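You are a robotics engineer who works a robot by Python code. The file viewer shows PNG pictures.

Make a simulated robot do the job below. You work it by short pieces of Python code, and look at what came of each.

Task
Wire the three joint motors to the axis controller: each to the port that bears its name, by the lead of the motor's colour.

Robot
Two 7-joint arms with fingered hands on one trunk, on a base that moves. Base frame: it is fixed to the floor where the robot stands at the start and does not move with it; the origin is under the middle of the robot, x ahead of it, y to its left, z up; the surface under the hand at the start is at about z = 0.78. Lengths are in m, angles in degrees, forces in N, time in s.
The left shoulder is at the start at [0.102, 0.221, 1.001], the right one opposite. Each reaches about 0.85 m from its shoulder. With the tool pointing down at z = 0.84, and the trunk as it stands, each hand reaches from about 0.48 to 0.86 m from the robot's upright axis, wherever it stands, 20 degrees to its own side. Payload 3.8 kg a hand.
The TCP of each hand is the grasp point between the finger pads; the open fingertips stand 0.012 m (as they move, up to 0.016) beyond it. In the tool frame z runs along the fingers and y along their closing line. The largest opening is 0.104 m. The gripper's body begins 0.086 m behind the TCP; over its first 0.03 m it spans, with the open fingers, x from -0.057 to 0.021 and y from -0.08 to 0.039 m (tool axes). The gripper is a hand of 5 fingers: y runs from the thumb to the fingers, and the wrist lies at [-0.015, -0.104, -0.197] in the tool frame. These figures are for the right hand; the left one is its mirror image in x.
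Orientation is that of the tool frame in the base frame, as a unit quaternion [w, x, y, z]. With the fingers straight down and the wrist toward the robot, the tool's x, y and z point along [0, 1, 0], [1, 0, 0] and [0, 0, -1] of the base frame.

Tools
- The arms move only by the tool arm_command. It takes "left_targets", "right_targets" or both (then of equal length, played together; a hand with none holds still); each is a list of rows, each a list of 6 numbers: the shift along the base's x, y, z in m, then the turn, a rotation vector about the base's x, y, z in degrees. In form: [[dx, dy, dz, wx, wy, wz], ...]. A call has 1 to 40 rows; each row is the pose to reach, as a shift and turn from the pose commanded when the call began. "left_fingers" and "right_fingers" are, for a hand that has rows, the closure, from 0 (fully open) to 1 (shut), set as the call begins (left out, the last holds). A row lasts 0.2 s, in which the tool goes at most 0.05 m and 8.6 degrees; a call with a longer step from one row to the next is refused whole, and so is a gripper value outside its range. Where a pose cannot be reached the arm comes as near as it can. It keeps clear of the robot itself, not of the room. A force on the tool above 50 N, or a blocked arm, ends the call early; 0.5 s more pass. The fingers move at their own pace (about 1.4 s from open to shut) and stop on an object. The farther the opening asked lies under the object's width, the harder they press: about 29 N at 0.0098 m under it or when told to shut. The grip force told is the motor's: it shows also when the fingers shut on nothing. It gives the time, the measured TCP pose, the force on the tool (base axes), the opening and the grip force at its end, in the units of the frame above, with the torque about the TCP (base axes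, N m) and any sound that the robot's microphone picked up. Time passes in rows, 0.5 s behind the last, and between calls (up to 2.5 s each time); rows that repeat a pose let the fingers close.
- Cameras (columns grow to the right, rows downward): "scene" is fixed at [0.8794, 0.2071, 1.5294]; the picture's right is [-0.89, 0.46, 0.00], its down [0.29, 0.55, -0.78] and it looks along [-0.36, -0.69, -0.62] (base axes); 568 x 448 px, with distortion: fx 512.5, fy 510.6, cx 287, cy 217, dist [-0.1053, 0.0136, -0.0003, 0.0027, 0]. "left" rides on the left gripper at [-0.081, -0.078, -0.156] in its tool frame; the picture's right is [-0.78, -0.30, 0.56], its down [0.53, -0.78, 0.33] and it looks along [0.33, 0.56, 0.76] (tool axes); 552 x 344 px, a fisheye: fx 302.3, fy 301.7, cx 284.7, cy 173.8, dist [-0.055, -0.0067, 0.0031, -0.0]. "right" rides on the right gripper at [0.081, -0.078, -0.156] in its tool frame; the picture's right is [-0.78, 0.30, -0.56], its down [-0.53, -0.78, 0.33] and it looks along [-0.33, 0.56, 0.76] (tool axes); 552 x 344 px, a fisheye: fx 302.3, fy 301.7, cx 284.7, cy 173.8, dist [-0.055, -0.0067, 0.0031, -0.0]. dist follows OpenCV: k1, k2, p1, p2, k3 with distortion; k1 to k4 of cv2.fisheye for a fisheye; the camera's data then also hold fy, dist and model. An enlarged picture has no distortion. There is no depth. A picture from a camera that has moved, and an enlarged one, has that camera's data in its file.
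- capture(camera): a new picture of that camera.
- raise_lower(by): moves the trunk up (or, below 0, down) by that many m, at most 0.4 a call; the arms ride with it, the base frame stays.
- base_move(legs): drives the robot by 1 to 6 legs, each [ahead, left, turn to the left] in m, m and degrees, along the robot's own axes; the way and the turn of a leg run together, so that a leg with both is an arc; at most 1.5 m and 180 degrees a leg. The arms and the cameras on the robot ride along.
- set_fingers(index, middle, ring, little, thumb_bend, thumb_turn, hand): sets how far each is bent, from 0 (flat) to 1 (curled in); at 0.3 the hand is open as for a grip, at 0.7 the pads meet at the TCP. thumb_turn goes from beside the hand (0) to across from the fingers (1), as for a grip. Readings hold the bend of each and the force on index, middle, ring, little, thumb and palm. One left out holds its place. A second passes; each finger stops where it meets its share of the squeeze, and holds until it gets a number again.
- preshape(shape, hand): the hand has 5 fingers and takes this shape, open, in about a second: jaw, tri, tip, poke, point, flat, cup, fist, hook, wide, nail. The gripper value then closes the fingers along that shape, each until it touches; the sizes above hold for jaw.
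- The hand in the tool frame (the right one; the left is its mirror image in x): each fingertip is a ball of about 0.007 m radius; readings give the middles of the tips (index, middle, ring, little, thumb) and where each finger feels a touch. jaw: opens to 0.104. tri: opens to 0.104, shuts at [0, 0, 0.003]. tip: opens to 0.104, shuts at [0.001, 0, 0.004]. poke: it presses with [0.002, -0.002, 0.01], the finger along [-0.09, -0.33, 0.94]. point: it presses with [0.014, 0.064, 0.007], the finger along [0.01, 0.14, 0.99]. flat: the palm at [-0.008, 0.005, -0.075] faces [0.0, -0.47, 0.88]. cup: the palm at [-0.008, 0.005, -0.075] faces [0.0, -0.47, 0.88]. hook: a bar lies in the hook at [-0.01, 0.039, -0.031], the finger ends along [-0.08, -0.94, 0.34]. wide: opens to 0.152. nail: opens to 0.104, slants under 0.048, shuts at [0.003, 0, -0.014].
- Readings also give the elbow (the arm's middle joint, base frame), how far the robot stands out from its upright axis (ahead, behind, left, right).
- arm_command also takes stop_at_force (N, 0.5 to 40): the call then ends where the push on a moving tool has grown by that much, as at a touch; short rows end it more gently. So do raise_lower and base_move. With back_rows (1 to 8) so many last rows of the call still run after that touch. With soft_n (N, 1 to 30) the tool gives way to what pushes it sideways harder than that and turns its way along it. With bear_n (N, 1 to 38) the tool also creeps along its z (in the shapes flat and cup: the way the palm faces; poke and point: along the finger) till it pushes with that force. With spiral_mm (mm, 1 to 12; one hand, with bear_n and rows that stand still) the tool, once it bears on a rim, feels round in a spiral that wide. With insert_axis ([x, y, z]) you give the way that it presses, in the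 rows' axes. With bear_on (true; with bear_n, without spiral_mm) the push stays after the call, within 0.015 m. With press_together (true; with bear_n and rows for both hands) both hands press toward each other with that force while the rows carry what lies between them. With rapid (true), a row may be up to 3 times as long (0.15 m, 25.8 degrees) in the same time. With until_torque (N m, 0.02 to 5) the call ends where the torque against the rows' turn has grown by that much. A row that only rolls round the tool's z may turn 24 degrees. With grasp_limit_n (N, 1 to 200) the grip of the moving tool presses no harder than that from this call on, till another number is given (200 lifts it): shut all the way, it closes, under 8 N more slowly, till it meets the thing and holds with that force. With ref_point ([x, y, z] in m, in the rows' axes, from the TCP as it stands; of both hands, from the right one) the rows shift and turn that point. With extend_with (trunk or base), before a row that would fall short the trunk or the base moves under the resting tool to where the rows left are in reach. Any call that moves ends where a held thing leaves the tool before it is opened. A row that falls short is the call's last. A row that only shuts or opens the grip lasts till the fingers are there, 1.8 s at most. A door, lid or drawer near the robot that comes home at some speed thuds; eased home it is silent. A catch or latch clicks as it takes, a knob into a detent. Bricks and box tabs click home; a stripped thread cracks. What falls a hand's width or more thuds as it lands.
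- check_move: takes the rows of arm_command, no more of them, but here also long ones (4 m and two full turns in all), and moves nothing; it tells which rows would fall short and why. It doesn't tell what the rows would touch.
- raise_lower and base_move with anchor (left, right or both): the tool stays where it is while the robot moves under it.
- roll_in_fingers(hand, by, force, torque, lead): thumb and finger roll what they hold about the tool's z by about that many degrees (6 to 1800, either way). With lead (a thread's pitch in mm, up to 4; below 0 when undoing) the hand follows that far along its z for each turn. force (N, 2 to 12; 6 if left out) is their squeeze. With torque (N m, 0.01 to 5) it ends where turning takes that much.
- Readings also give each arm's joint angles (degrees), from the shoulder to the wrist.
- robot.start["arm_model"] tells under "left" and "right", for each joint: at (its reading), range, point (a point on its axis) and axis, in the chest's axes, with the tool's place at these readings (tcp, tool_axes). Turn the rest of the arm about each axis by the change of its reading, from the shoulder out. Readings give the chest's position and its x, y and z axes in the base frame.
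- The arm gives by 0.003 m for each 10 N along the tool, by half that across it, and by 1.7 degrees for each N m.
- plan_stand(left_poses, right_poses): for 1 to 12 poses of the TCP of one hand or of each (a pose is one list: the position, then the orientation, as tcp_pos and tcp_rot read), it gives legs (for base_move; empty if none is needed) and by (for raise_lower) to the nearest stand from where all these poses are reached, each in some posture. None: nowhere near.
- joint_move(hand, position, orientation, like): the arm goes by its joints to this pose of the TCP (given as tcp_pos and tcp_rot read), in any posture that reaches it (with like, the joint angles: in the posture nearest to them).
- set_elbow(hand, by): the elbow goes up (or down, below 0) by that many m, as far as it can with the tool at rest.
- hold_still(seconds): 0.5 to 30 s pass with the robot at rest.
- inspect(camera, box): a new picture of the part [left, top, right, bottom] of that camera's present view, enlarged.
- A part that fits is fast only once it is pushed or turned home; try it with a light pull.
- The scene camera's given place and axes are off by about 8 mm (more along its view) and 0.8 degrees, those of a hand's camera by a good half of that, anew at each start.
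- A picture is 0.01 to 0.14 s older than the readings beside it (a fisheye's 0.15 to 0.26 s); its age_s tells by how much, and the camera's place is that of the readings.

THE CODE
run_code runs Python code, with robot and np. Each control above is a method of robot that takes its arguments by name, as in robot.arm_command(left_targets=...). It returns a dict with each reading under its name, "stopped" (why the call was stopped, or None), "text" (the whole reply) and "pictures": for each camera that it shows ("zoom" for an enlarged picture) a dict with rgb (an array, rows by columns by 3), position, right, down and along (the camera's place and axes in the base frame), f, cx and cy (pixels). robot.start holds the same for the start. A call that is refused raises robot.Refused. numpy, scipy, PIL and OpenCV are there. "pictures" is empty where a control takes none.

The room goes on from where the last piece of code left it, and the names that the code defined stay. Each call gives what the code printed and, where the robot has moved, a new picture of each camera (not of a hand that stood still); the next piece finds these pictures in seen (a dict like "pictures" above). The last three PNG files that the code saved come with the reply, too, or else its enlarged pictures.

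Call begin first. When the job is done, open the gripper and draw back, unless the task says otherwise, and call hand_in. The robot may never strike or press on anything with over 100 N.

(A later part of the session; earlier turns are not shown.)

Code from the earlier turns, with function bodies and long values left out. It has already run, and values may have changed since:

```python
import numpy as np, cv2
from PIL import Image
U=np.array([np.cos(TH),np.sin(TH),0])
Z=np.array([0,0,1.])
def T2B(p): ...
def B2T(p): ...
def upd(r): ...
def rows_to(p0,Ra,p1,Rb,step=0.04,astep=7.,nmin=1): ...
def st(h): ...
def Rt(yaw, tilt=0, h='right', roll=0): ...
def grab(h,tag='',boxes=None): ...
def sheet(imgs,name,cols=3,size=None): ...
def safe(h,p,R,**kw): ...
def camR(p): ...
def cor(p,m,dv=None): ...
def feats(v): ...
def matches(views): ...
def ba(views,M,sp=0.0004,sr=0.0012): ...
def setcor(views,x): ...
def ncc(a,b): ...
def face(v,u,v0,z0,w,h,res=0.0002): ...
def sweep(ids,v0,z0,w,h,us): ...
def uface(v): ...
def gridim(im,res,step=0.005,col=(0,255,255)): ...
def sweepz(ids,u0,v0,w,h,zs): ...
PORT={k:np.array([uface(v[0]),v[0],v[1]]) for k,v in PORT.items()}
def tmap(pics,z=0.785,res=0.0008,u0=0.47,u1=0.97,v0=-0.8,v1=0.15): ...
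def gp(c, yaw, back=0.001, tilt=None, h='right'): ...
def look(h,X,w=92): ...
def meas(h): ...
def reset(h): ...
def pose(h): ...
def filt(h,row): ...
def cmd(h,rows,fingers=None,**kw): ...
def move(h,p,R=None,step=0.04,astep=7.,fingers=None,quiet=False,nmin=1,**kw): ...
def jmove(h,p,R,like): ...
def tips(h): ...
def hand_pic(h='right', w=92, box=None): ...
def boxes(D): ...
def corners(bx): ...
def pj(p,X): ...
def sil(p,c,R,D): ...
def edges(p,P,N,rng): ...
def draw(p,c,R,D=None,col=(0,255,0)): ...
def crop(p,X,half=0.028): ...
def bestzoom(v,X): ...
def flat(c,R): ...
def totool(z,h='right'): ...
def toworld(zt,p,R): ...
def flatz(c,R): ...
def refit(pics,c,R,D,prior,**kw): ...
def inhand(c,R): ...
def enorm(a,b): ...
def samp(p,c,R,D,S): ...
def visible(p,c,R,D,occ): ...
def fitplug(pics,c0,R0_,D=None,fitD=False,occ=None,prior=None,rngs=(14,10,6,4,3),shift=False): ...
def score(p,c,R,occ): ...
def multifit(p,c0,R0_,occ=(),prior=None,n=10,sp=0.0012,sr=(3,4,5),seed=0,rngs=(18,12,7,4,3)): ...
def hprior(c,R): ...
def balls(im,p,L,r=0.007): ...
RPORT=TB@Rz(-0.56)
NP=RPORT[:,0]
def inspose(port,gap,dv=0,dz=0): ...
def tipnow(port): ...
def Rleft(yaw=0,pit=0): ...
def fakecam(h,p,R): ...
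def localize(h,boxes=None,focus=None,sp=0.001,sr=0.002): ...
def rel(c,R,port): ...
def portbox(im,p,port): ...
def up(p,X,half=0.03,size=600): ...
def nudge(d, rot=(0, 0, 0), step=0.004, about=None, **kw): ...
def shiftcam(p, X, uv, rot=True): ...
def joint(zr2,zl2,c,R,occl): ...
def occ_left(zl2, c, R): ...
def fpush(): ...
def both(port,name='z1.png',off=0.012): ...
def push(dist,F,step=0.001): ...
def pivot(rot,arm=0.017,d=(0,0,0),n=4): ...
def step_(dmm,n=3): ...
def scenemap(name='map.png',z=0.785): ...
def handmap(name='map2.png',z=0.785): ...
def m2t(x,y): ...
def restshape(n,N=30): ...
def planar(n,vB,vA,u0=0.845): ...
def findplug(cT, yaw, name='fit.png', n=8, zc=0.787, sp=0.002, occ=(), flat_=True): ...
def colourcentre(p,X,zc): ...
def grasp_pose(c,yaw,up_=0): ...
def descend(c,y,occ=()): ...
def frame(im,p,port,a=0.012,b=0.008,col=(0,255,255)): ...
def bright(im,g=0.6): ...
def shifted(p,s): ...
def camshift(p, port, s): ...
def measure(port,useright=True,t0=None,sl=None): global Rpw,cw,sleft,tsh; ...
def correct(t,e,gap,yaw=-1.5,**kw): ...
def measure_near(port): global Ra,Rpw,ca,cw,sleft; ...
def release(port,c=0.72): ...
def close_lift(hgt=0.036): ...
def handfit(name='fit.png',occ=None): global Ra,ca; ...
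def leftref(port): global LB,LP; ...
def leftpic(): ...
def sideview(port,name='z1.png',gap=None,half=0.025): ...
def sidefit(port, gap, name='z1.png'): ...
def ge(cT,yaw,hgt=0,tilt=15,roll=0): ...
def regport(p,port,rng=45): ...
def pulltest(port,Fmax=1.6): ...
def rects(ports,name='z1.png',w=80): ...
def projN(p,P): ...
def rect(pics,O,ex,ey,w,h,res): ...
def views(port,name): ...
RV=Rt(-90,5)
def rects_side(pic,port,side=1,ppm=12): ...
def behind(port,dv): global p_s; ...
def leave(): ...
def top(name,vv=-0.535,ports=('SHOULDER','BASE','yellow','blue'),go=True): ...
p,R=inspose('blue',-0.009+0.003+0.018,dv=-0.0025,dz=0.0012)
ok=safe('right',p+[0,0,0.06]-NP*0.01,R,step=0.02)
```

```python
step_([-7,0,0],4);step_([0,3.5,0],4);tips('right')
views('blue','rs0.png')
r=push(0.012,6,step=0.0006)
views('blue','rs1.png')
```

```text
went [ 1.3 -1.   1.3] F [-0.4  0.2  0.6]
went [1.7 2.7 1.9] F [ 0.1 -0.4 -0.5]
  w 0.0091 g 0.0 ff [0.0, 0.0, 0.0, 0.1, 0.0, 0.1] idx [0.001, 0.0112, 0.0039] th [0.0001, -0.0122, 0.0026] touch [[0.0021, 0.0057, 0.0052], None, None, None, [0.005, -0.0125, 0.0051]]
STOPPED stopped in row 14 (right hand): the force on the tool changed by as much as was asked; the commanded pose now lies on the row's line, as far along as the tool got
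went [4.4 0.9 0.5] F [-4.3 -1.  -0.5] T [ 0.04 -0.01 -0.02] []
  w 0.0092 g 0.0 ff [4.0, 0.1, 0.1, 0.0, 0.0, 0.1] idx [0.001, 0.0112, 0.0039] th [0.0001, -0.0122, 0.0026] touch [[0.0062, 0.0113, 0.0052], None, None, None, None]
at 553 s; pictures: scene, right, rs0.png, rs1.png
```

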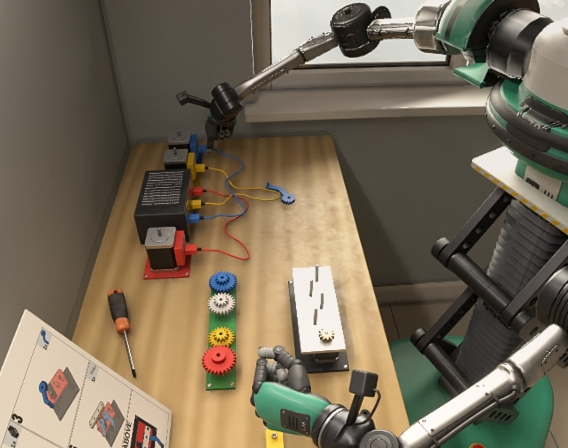

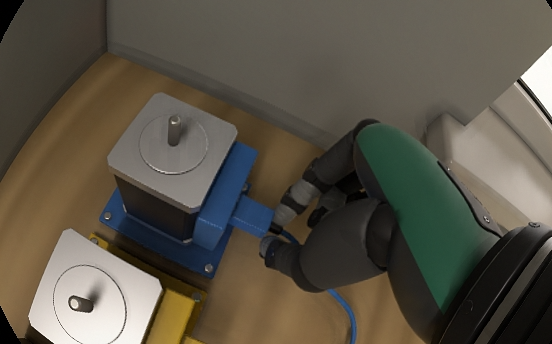

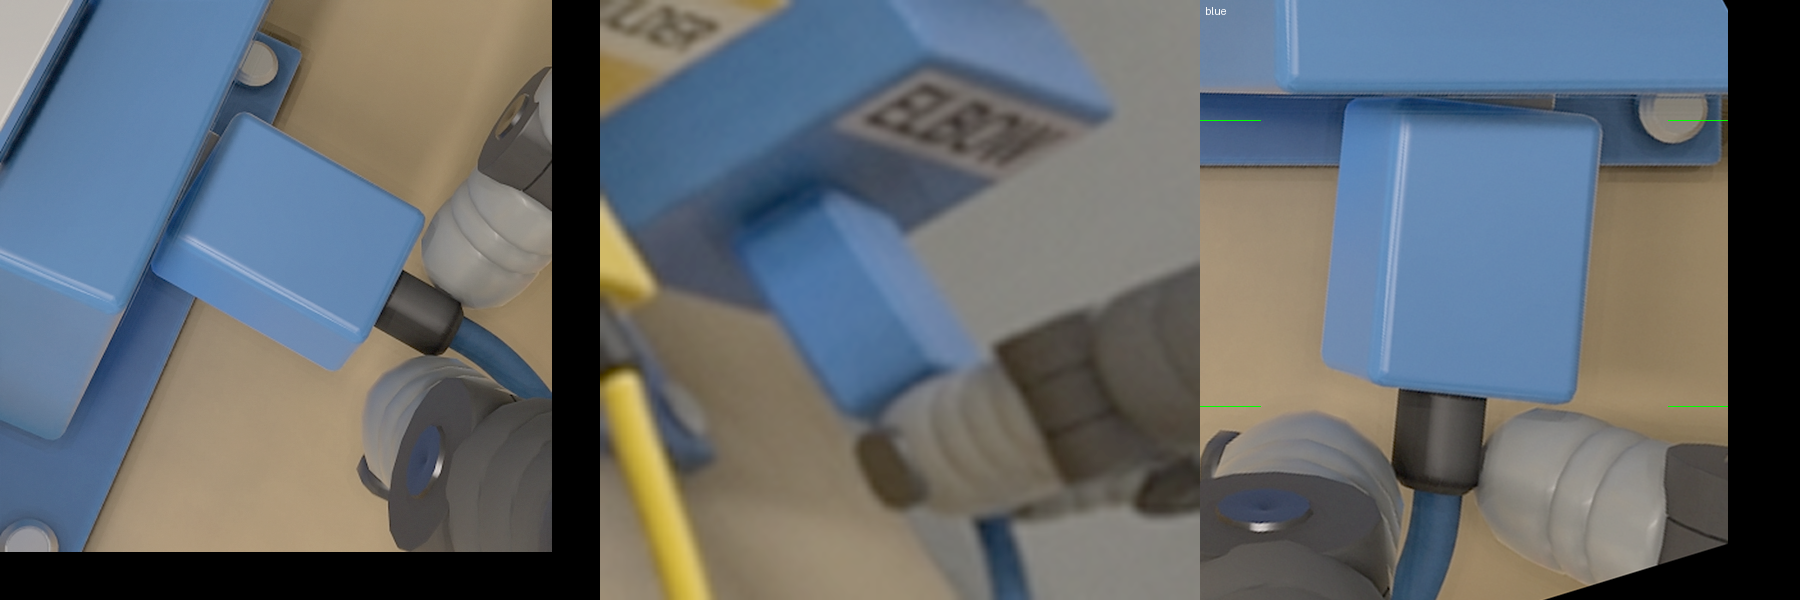

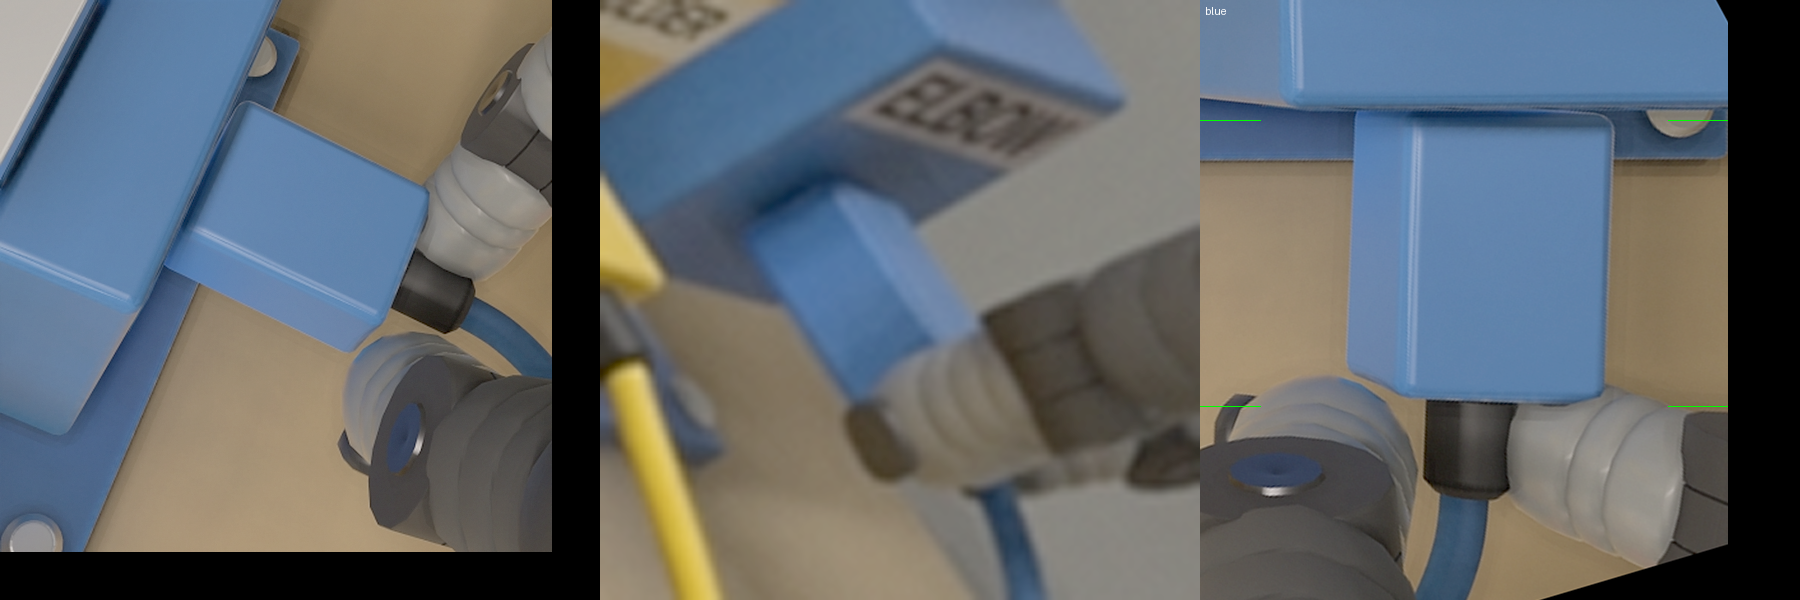

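```python
r=push(0.005,4,step=0.0005)
cmd('right',[np.r_[-NP*0.001*(k+1),0,0,0] for k in range(6)])
cmd('right',[np.r_[-NP*0.001,0,0,0]]*4,fingers=0.74);tips('right');print(fpush())
upd(robot.hold_still(seconds=1.0));views('blue','rs1.png')
p,R=pose('right');move('right',p+[0,0,0.03],R,step=0.006,stop_at_force=5)
top('rect5s.png')
```

```text
STOPPED stopped in row 9 (right hand): the force on the tool changed by as much as was asked; the commanded pose now lies on the row's line, as far along as the tool got
went [4.6 2.1 0.5] F [-5.6 -1.5 -0.4] T [ 0.01  0.01 -0.07] []
  w 0.0102 g 0.0 ff [4.8, 0.0, 0.0, 0.0, 0.0, 0.0] idx [0.001, 0.0112, 0.0039] th [0.0001, -0.0122, 0.0026] touch [[0.0045, 0.0112, 0.0054], None, None, None, None]
  w 0.0277 g 0.0 ff [0.1, 0.1, 0.0, 0.1, 0.1, 0.0] idx [0.0001, 0.0206, 0.0046] th [0.0, -0.0209, 0.0034] touch [[0.0045, 0.0112, 0.0054], None, None, None, None]
[ 0.2 -0.4  0.8]
right T [ 0.8406 -0.6624  0.856 ] x [ 0.9672 -0.0147  0.2536] z [ 0.2536  0.0003 -0.9673] F [-0.2 -0.3 -0.1] w 0.0277 g 0.1 elb [ 0.4776 -0.6076  1.1682] J [58.0, 75.8, -75.6, 68.9, -132.2, 71.3, -53.7]
right T [ 0.7951 -0.5339  0.8958] x [0.9959 0.0012 0.0903] z [ 0.0903 -0.0009 -0.9959] F [ 0.4 -0.1  0.2] w 0.0277 g 0.0 elb [ 0.4895 -0.5984  1.1696] J [62.6, 73.0, -72.6, 87.6, -130.4, 96.8, -49.1]
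at 564 s; pictures: scene, right, rs1.png, rect5s.png
```

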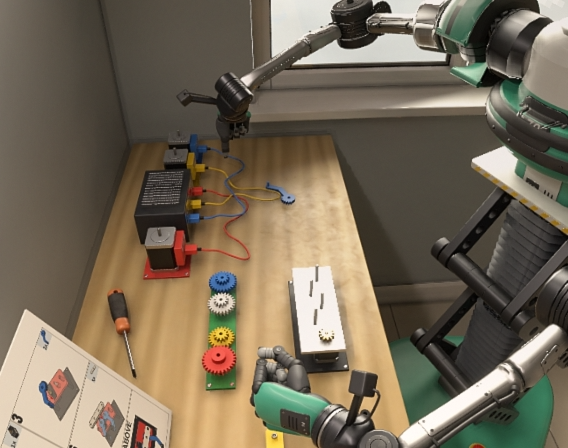

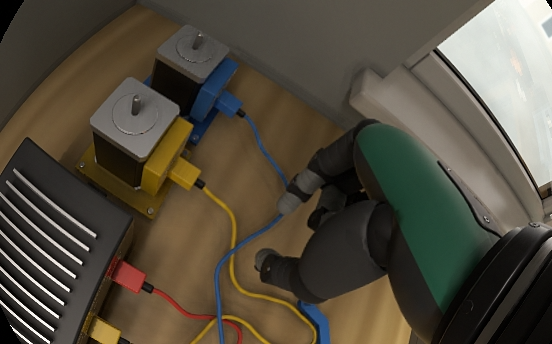

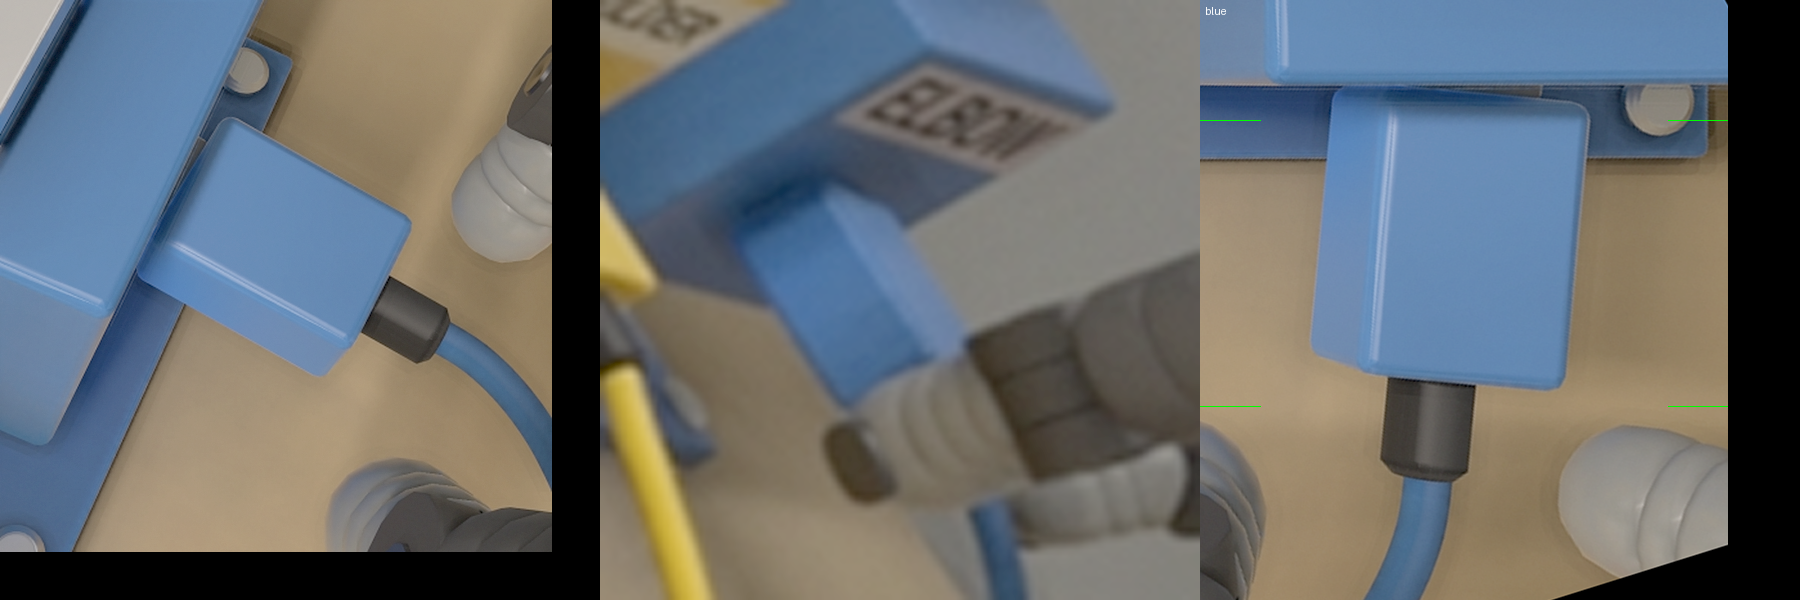

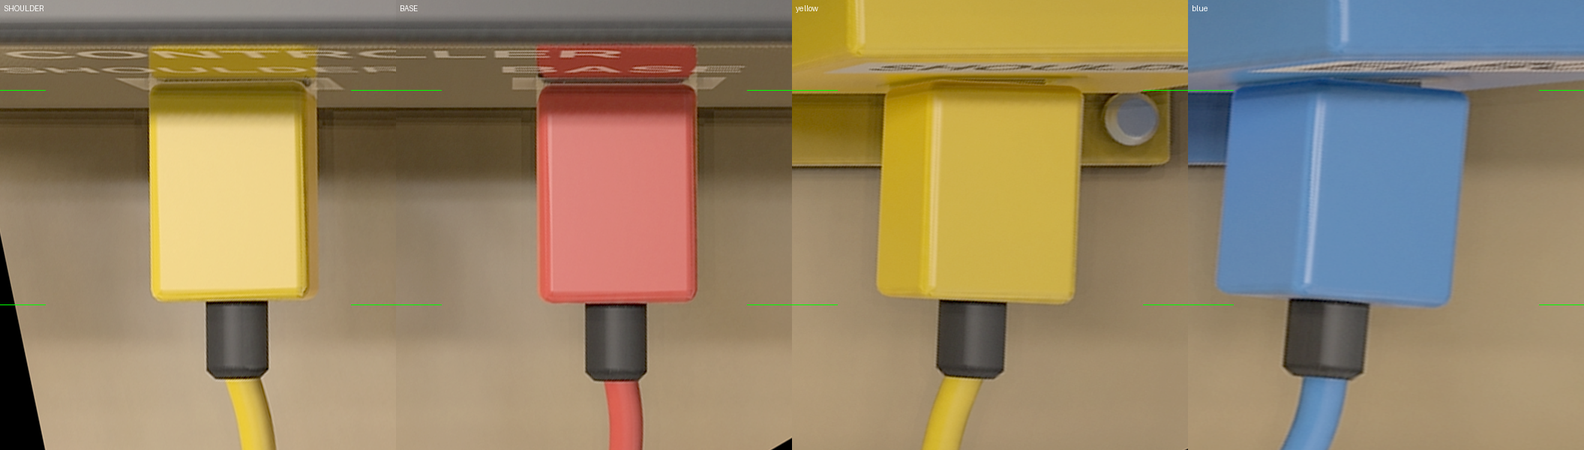

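```python
upd(robot.hold_still(seconds=20))
top('rect6s.png',go=False)
safe('right',T2B(np.array([0.795,-0.45,0.91])),RV,step=0.03)
top('rect7s.png',vv=-0.375,ports=('red','ELBOW','SHOULDER','BASE'))
```

```text
right T [ 0.7952 -0.4497  0.9102] x [0.9963 0.     0.0857] z [ 0.0857 -0.0016 -0.9963] F [ 0.1 -0.4  0. ] w 0.0276 g 0.0 elb [ 0.5214 -0.5619  1.1554] J [65.7, 63.3, -71.6, 88.2, -131.0, 106.6, -43.9]
right T [ 0.7949 -0.3752  0.8954] x [ 0.9963 -0.      0.0856] z [ 0.0856 -0.0005 -0.9963] F [ 0.6 -1.6 -0.3] w 0.0276 g 0.1 elb [ 0.547  -0.5142  1.1369] J [66.7, 52.1, -72.7, 83.3, -132.3, 110.2, -38.9]
at 590 s; pictures: scene, right, rect6s.png, rect7s.png
```

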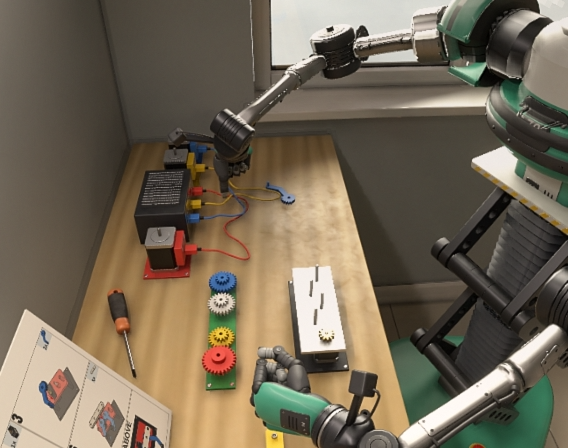

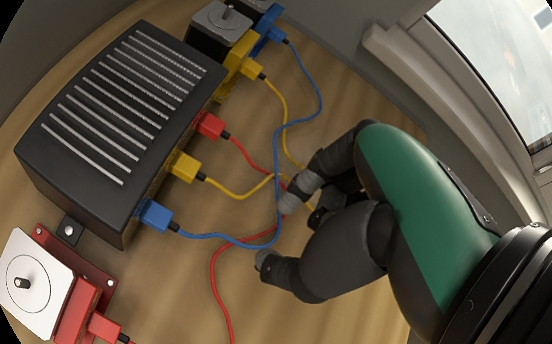

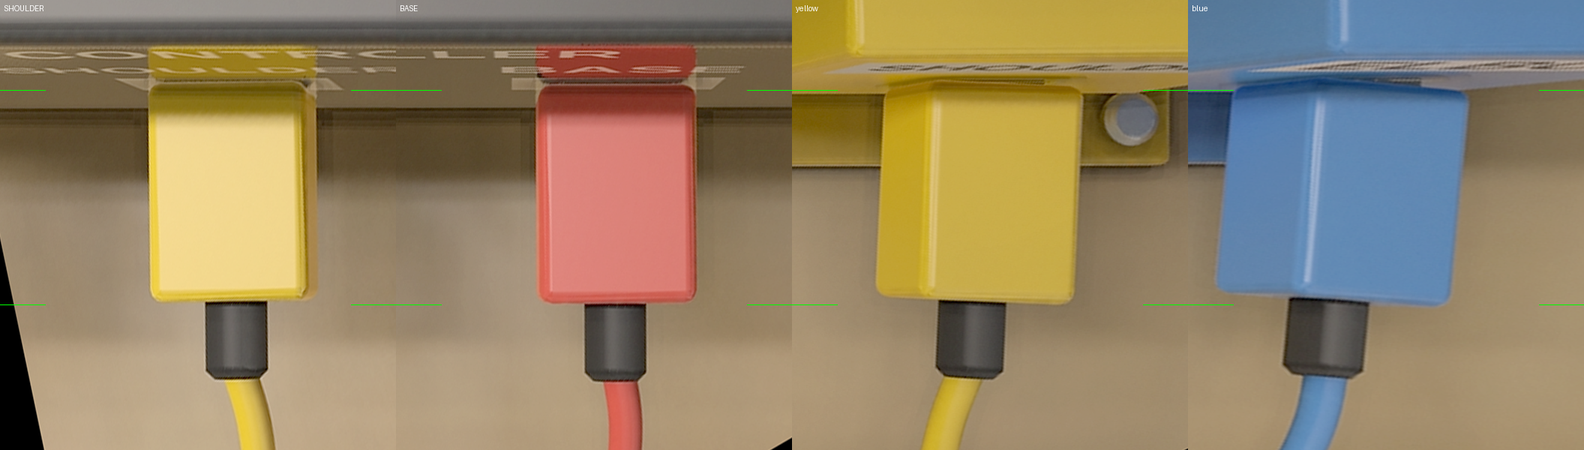

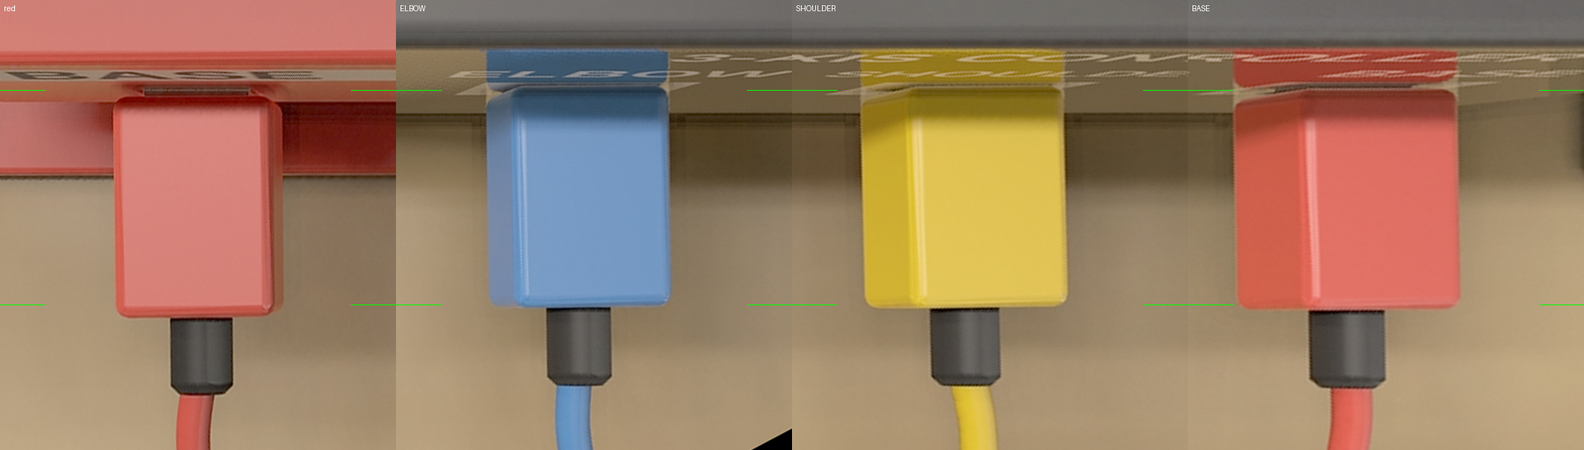

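```python
p,R=inspose('red',-0.009+0.003+0.018,dv=0.0018,dz=0.0015)
ok=safe('right',p+[0,0,0.065]-NP*0.015,R,step=0.02)
if ok:
    safe('right',p+[0,0,0.025],R,step=0.012)
    r=move('right',p,R,step=0.004,stop_at_force=3)
    cmd('right',[[0]*6]*4,fingers=0.90,grasp_limit_n=8);tips('right');print(fpush())
    upd(robot.hold_still(seconds=0.5));p_s=meas('right')[0].copy()
    views('red','rs0.png')
```

```text
right T [ 0.8297 -0.2634  0.8904] x [ 0.9668 -0.009   0.2555] z [ 0.2555  0.0001 -0.9668] F [ 0.3 -0.2 -0.5] w 0.0276 g 0.0 elb [ 0.572  -0.4199  1.139 ] J [74.8, 33.5, -83.5, 68.3, -133.7, 105.7, -28.0]
right T [ 0.844  -0.263   0.8514] x [ 0.9658 -0.0142  0.2589] z [ 0.2589 -0.0021 -0.9659] F [-0.2  0.1  0.8] w 0.0276 g 0.0 elb [ 0.5655 -0.3942  1.1247] J [72.6, 28.8, -84.9, 58.3, -135.1, 99.6, -29.0]
right T [ 0.8442 -0.2632  0.8261] x [ 0.9658 -0.0145  0.259 ] z [ 0.259  -0.0011 -0.9659] F [-0.3 -0.1  0.2] w 0.0276 g 0.0 elb [ 0.5636 -0.3862  1.1162] J [70.8, 26.4, -85.7, 53.7, -135.7, 96.3, -28.9]
  w 0.0117 g 0.1 ff [0.0, 0.0, 0.0, 0.0, 0.0, 0.1] idx [0.0007, 0.0121, 0.0037] th [0.0001, -0.0121, 0.003] touch [[0.0045, 0.0112, 0.0054], None, None, None, None]
[ 0.   0.2 -0.1]
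at 597 s; pictures: scene, right, rs0.png
```

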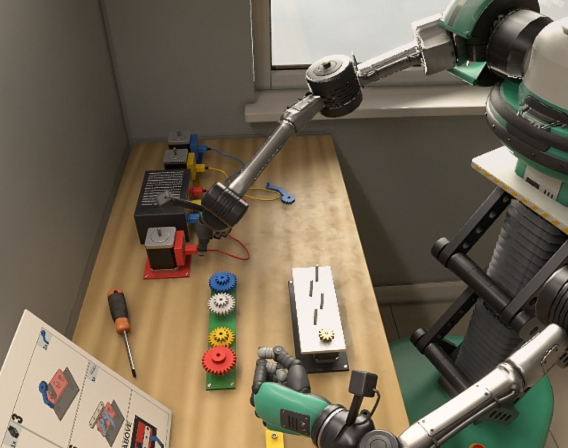

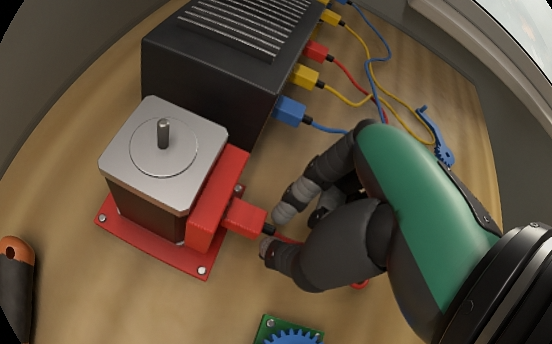

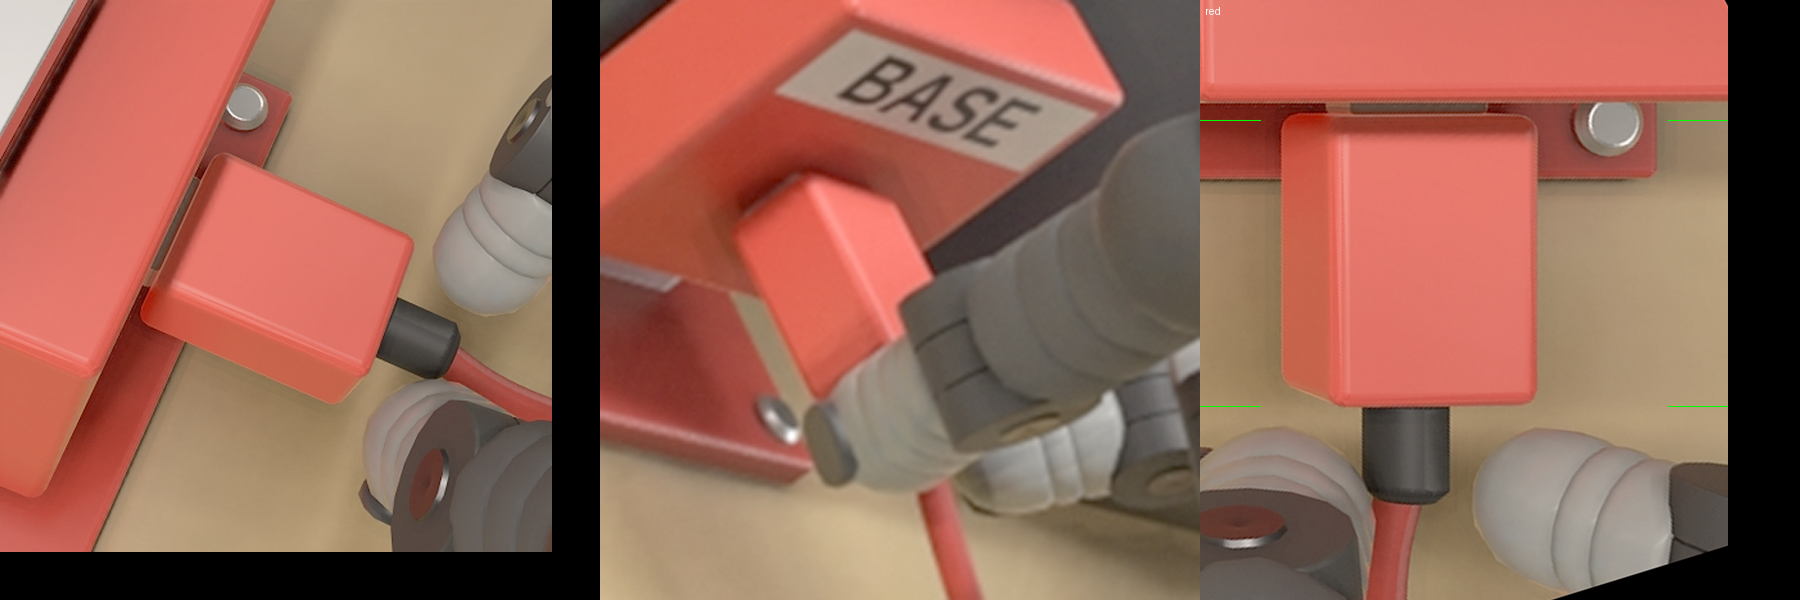

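```python
cmd('right',[np.r_[RPORT@np.array([0,0.0007,0]),0,0,0]]*4,fingers=0.925,grasp_limit_n=8);tips('right');print(fpush())
r=push(0.012,7,step=0.0006)
views('red','rs1.png')
```

```text
w 0.0074 g 0.2 ff [0.0, 0.0, 0.0, 0.0, 0.1, 0.0] idx [0.0009, 0.0081, 0.0026] th [0.0008, -0.0069, 0.0008] touch [[0.0045, 0.0112, 0.0054], None, None, None, None]
[0.5 0.  0.2]
STOPPED stopped in row 17 (right hand): the force on the tool changed by as much as was asked; the commanded pose now lies on the row's line, as far along as the tool got
went [ 4.9  0.6 -0.6] F [-4.6 -0.9  0.2] T [ 0.01 -0.02 -0.04] []
  w 0.0074 g 0.0 ff [3.8, 0.0, 0.0, 0.1, 0.9, 0.0] idx [0.0009, 0.0103, 0.0042] th [0.0007, -0.0128, 0.0029] touch [[0.0058, 0.01, 0.0053], None, None, None, [0.0043, -0.0069, 0.0046]]
at 602 s; pictures: scene, right, rs1.png
```

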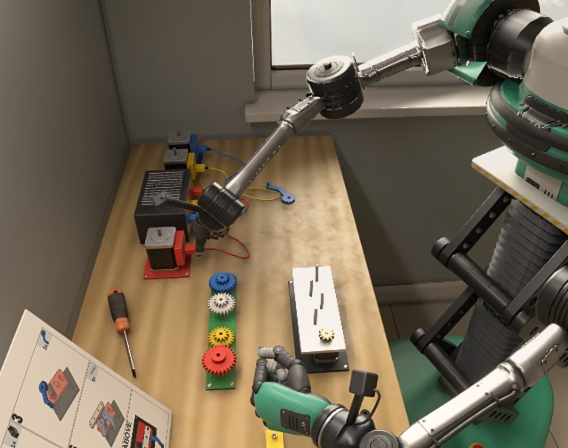

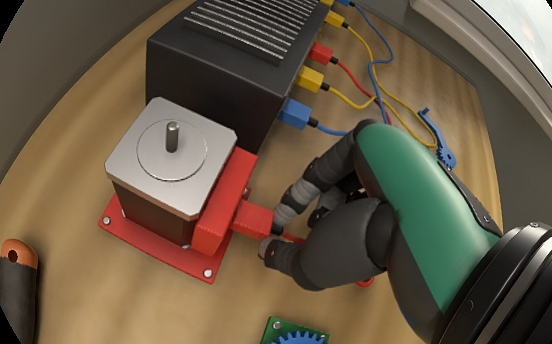

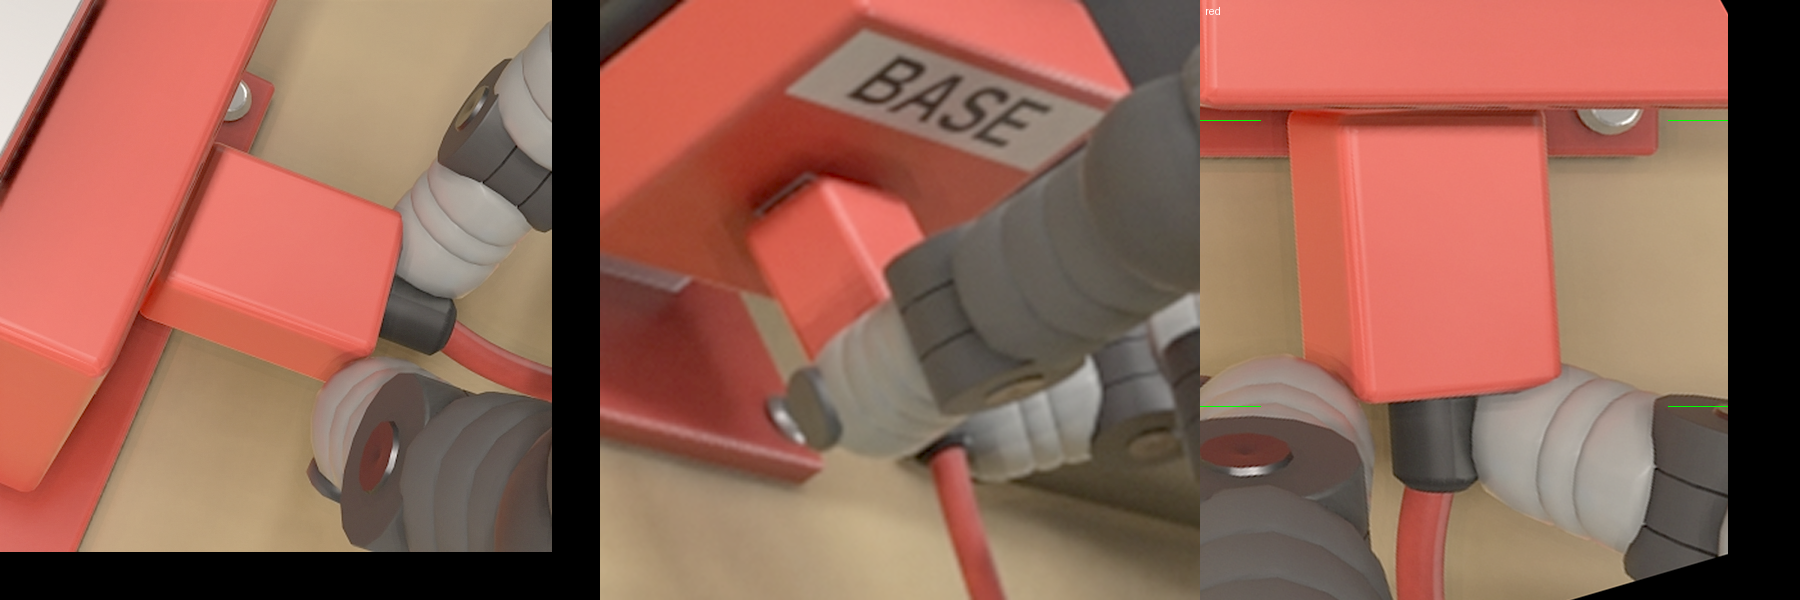

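```python
step_([-5,0,0],4);step_([0,-1.7,0.8],4);tips('right')
r=push(0.012,7,step=0.0006)
views('red','rs1.png')
```

```text
went [1.2 1.2 0.1] F [ 0.4 -0.2  0.1]
went [ 1.8  0.4 -0.7] F [ 0.6 -0.4  0.2]
  w 0.0082 g 0.2 ff [0.0, 0.0, 0.0, 0.1, 0.1, 0.0] idx [0.0009, 0.0103, 0.0042] th [-0.0001, -0.0118, 0.0032] touch [[0.0058, 0.01, 0.0053], None, None, None, [0.0043, -0.0069, 0.0046]]
STOPPED stopped in row 16 (right hand): the force on the tool changed by as much as was asked; the commanded pose now lies on the row's line, as far along as the tool got
went [7.8 0.5 0.6] F [-3.3  0.1 -0.1] T [-0.04 -0.02  0.04] []
  w 0.0087 g 3.6 ff [2.7, 0.0, 0.1, 0.0, 3.1, 0.0] idx [0.0009, 0.0103, 0.0042] th [-0.0035, -0.0109, 0.002] touch [[0.002, 0.0053, 0.0032], None, None, None, [0.0026, -0.0104, 0.0044]]
at 608 s; pictures: scene, rs1.png
```

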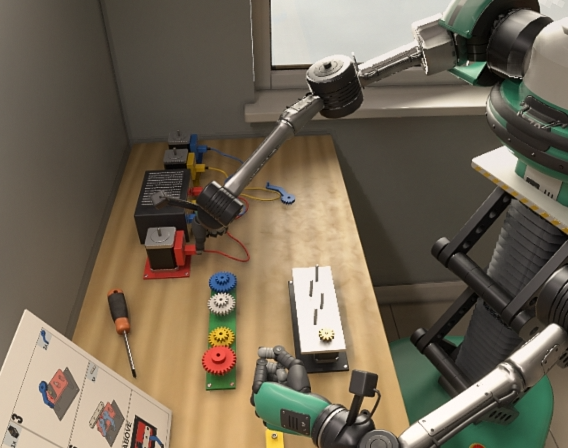

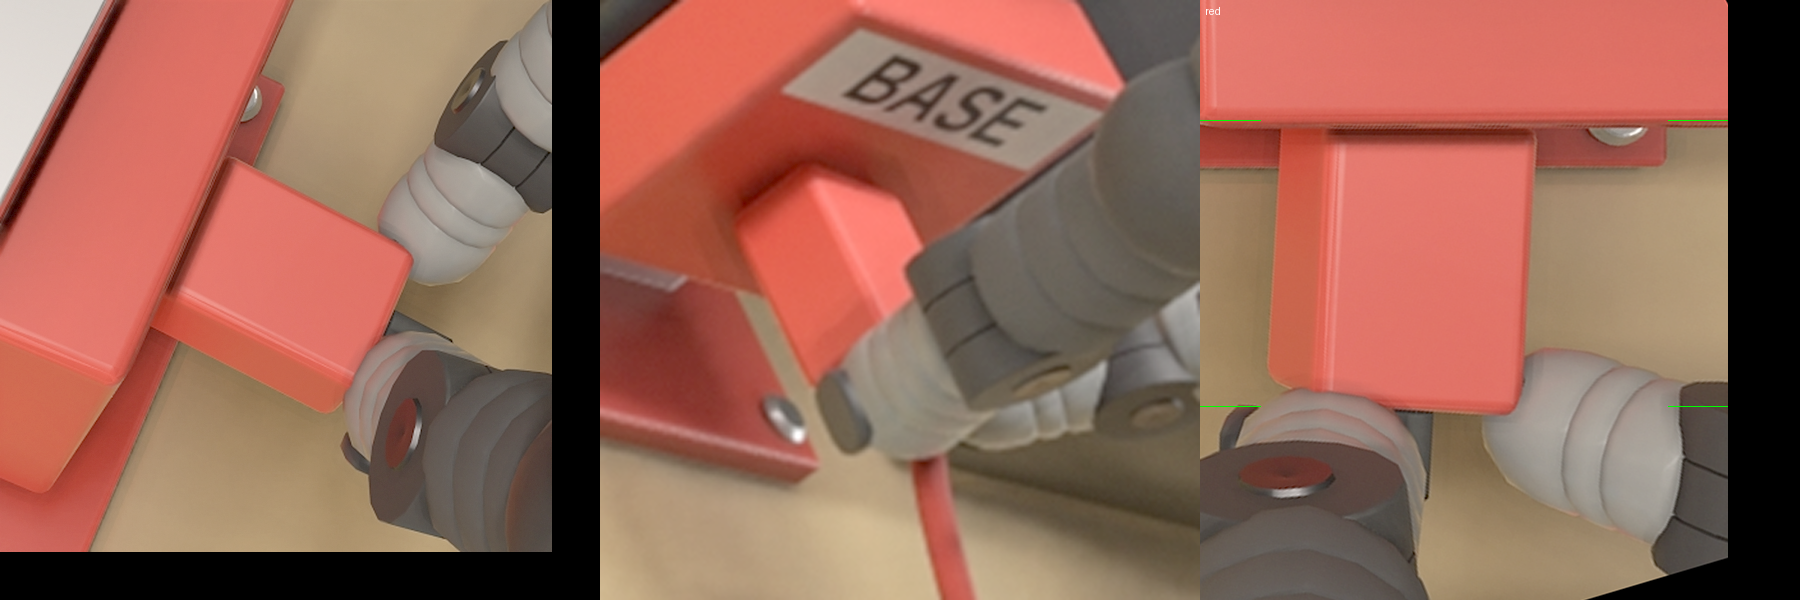

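```python
cmd('right',[np.r_[-NP*0.001*(k+1),0,0,0] for k in range(8)],fingers=0.88)
cmd('right',[np.r_[-NP*0.001,0,0,0]]*4,fingers=0.74);tips('right');print(fpush())
p,R=pose('right');move('right',p+[0,0,0.045],R,step=0.008,stop_at_force=5)
top('rect8s.png',vv=-0.375,ports=('red','ELBOW','SHOULDER','BASE'))
```

```text
w 0.0262 g 0.1 ff [0.0, 0.0, 0.0, 0.0, 0.1, 0.0] idx [0.0006, 0.0202, 0.0038] th [-0.0005, -0.0205, 0.0033] touch [[0.002, 0.0053, 0.0032], None, None, None, [0.0026, -0.0104, 0.0044]]
[-0.1 -0.3 -0.1]
right T [ 0.8435 -0.2646  0.872 ] x [ 0.9665 -0.0141  0.2562] z [ 0.2561 -0.0051 -0.9666] F [ 0.7 -0.6 -0.2] w 0.0262 g 0.0 elb [ 0.5709 -0.4041  1.1358] J [74.6, 30.4, -84.9, 61.2, -133.9, 101.9, -29.5]
right T [ 0.7954 -0.3744  0.8932] x [0.9959 0.0021 0.0899] z [ 0.0899  0.0066 -0.9959] F [ 0.4 -0.1 -0.5] w 0.0263 g 0.0 elb [ 0.5505 -0.5141  1.1558] J [73.6, 53.1, -82.9, 83.5, -126.4, 106.3, -36.0]
at 617 s; pictures: scene, right, rect8s.png
```

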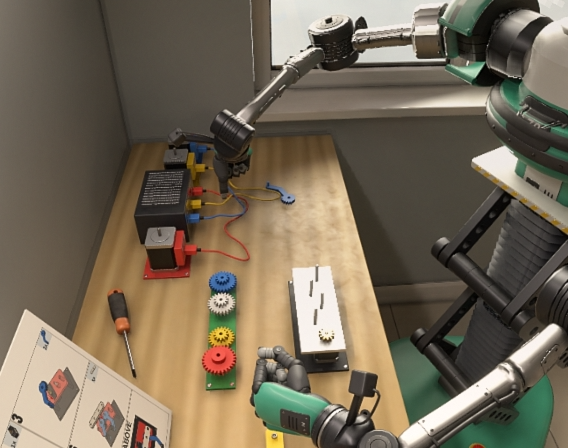

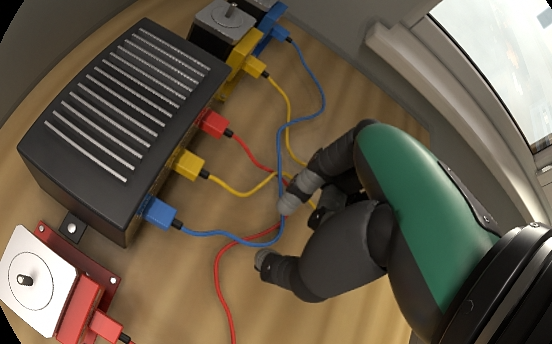

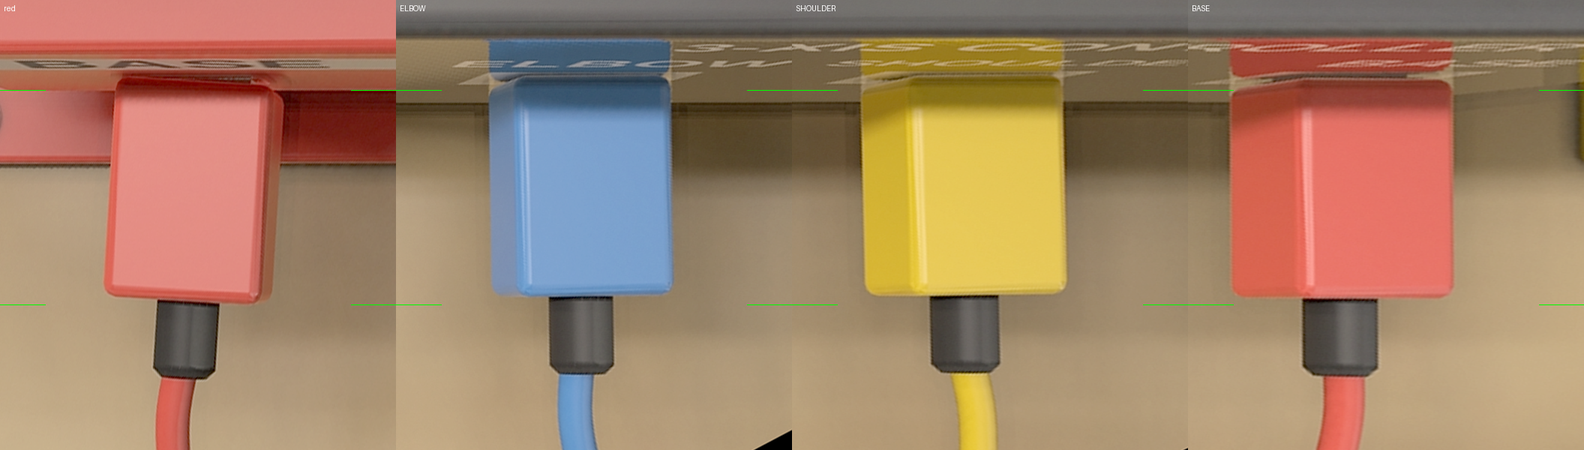

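```python
ok=safe('right',T2B(np.array([0.74,-0.38,0.97])),Rt(-70,15),step=0.03)
print(ok)
p,R=pose('left');print(B2T(p))
rows=rows_to(p,R,p+[0,0,0.10]-U*0.04,R)
print(robot.check_move(left_targets=rows)['text'].split('\n')[0])
st('left')
```

```text
right T [ 0.739  -0.3803  0.9698] x [0.9084 0.3276 0.2596] z [ 0.2452  0.0853 -0.9657] F [-0.4 -0.7 -0.3] w 0.0263 g 0.0 elb [ 0.4964 -0.599   1.1921] J [76.2, 73.6, -81.8, 119.3, -133.4, 104.4, -38.8]
True
[0.7123 0.0843 0.9188]
every row is in reach
left T [0.7123 0.0843 0.9188] x [-0.0094  0.2626 -0.9649] z [ 0.0347 -0.9642 -0.2628] F [ 0.6 -0.4 -0.1] w 0.0 g 0.1 elb [0.3109 0.1399 1.0387] J [49.3, 8.3, -10.7, 36.1, 93.7, -72.1, -15.4]
at 618 s; pictures: scene, right
```

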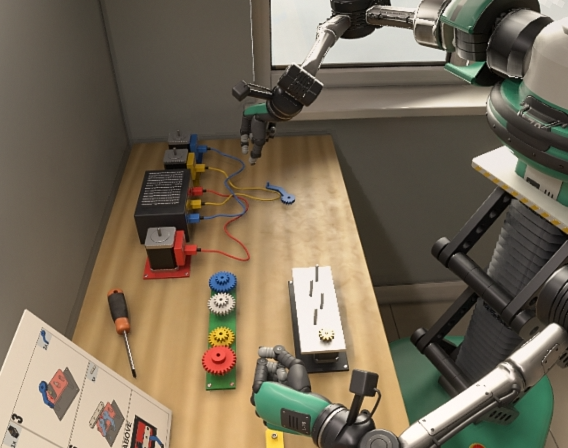

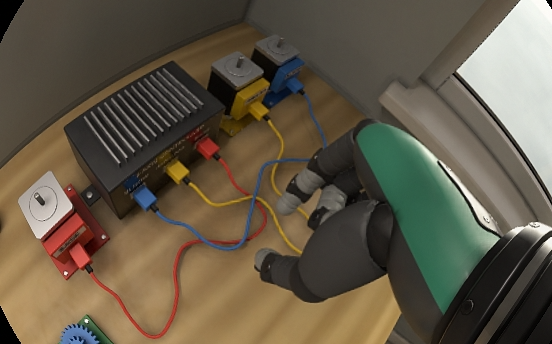

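```python
p,R=pose('left');move('left',p+[0,0,0.06],R,step=0.02);p,R=pose('left');move('left',p+[0,0,0.05]-U*0.04,R,step=0.02)
safe('right',T2B(np.array([0.70,-0.36,1.0])),Rt(-65,18),step=0.03)
upd(robot.preshape(shape='jaw',hand='left'));upd(robot.preshape(shape='jaw',hand='right'))
reset('left');reset('right')
cmd('left',[[0]*6]*5,fingers=0.0);cmd('right',[[0]*6]*5,fingers=0.0)
upd(robot.hold_still(seconds=2));st('left');st('right')
ims=[]
for k,w in (('red',92),('SHOULDER',130),('yellow',92),('blue',92)):
    _,zr=look('right',T2B(PORT[k])+Z*0.005,w);ims.append(bright(zr['rgb']))
sheet(ims,'final1.png',cols=2)
ps=scenemap('final2.png')
a=robot.start['pictures']['scene']['rgb'];b=robot.capture(camera='scene')['pictures']['scene']['rgb']
Image.fromarray(cv2.resize(np.hstack([a,b]),None,fx=1.5,fy=1.5,interpolation=cv2.INTER_CUBIC)).save('final3.png')
```

```text
left T [0.7113 0.0847 0.9781] x [-0.0093  0.2643 -0.9644] z [ 0.0354 -0.9638 -0.2644] F [-0.7  0.4  0. ] w 0.0 g 0.0 elb [0.296  0.1461 1.0277] J [46.3, 11.0, -11.1, 51.7, 91.7, -72.4, -2.5]
left T [0.6715 0.0851 1.028 ] x [-0.0092  0.2651 -0.9642] z [ 0.0358 -0.9635 -0.2652] F [ 0.5 -0.3  0. ] w 0.0 g 0.0 elb [0.2587 0.1594 1.0067] J [38.7, 16.2, -9.5, 72.7, 91.2, -73.6, 10.9]
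right T [ 0.6998 -0.3601  1.0012] x [0.8612 0.4047 0.3075] z [ 0.2792  0.129  -0.9515] F [-0.1 -0.5  0.3] w 0.0263 g 0.0 elb [ 0.4809 -0.61    1.2   ] J [77.5, 77.2, -79.8, 131.1, -133.0, 107.1, -37.4]
left T [0.6707 0.0855 1.0294] x [-0.0084  0.2643 -0.9644] z [ 0.0343 -0.9638 -0.2644] F [ 0.6 -0.3  0. ] w 0.0976 g 0.1 elb [0.2587 0.1594 1.0067] J [38.8, 16.2, -9.4, 72.6, 91.3, -73.7, 10.9]
right T [ 0.6995 -0.3603  1.0023] x [0.862  0.4053 0.3043] z [ 0.276   0.1283 -0.9526] F [-0.3 -0.  -0.1] w 0.1029 g 0.0 elb [ 0.4861 -0.6085  1.2017] J [77.5, 77.2, -79.8, 131.0, -132.9, 107.1, -37.4]
at 636 s; pictures: scene, right, left, final1.png, final2.png, final3.png
```

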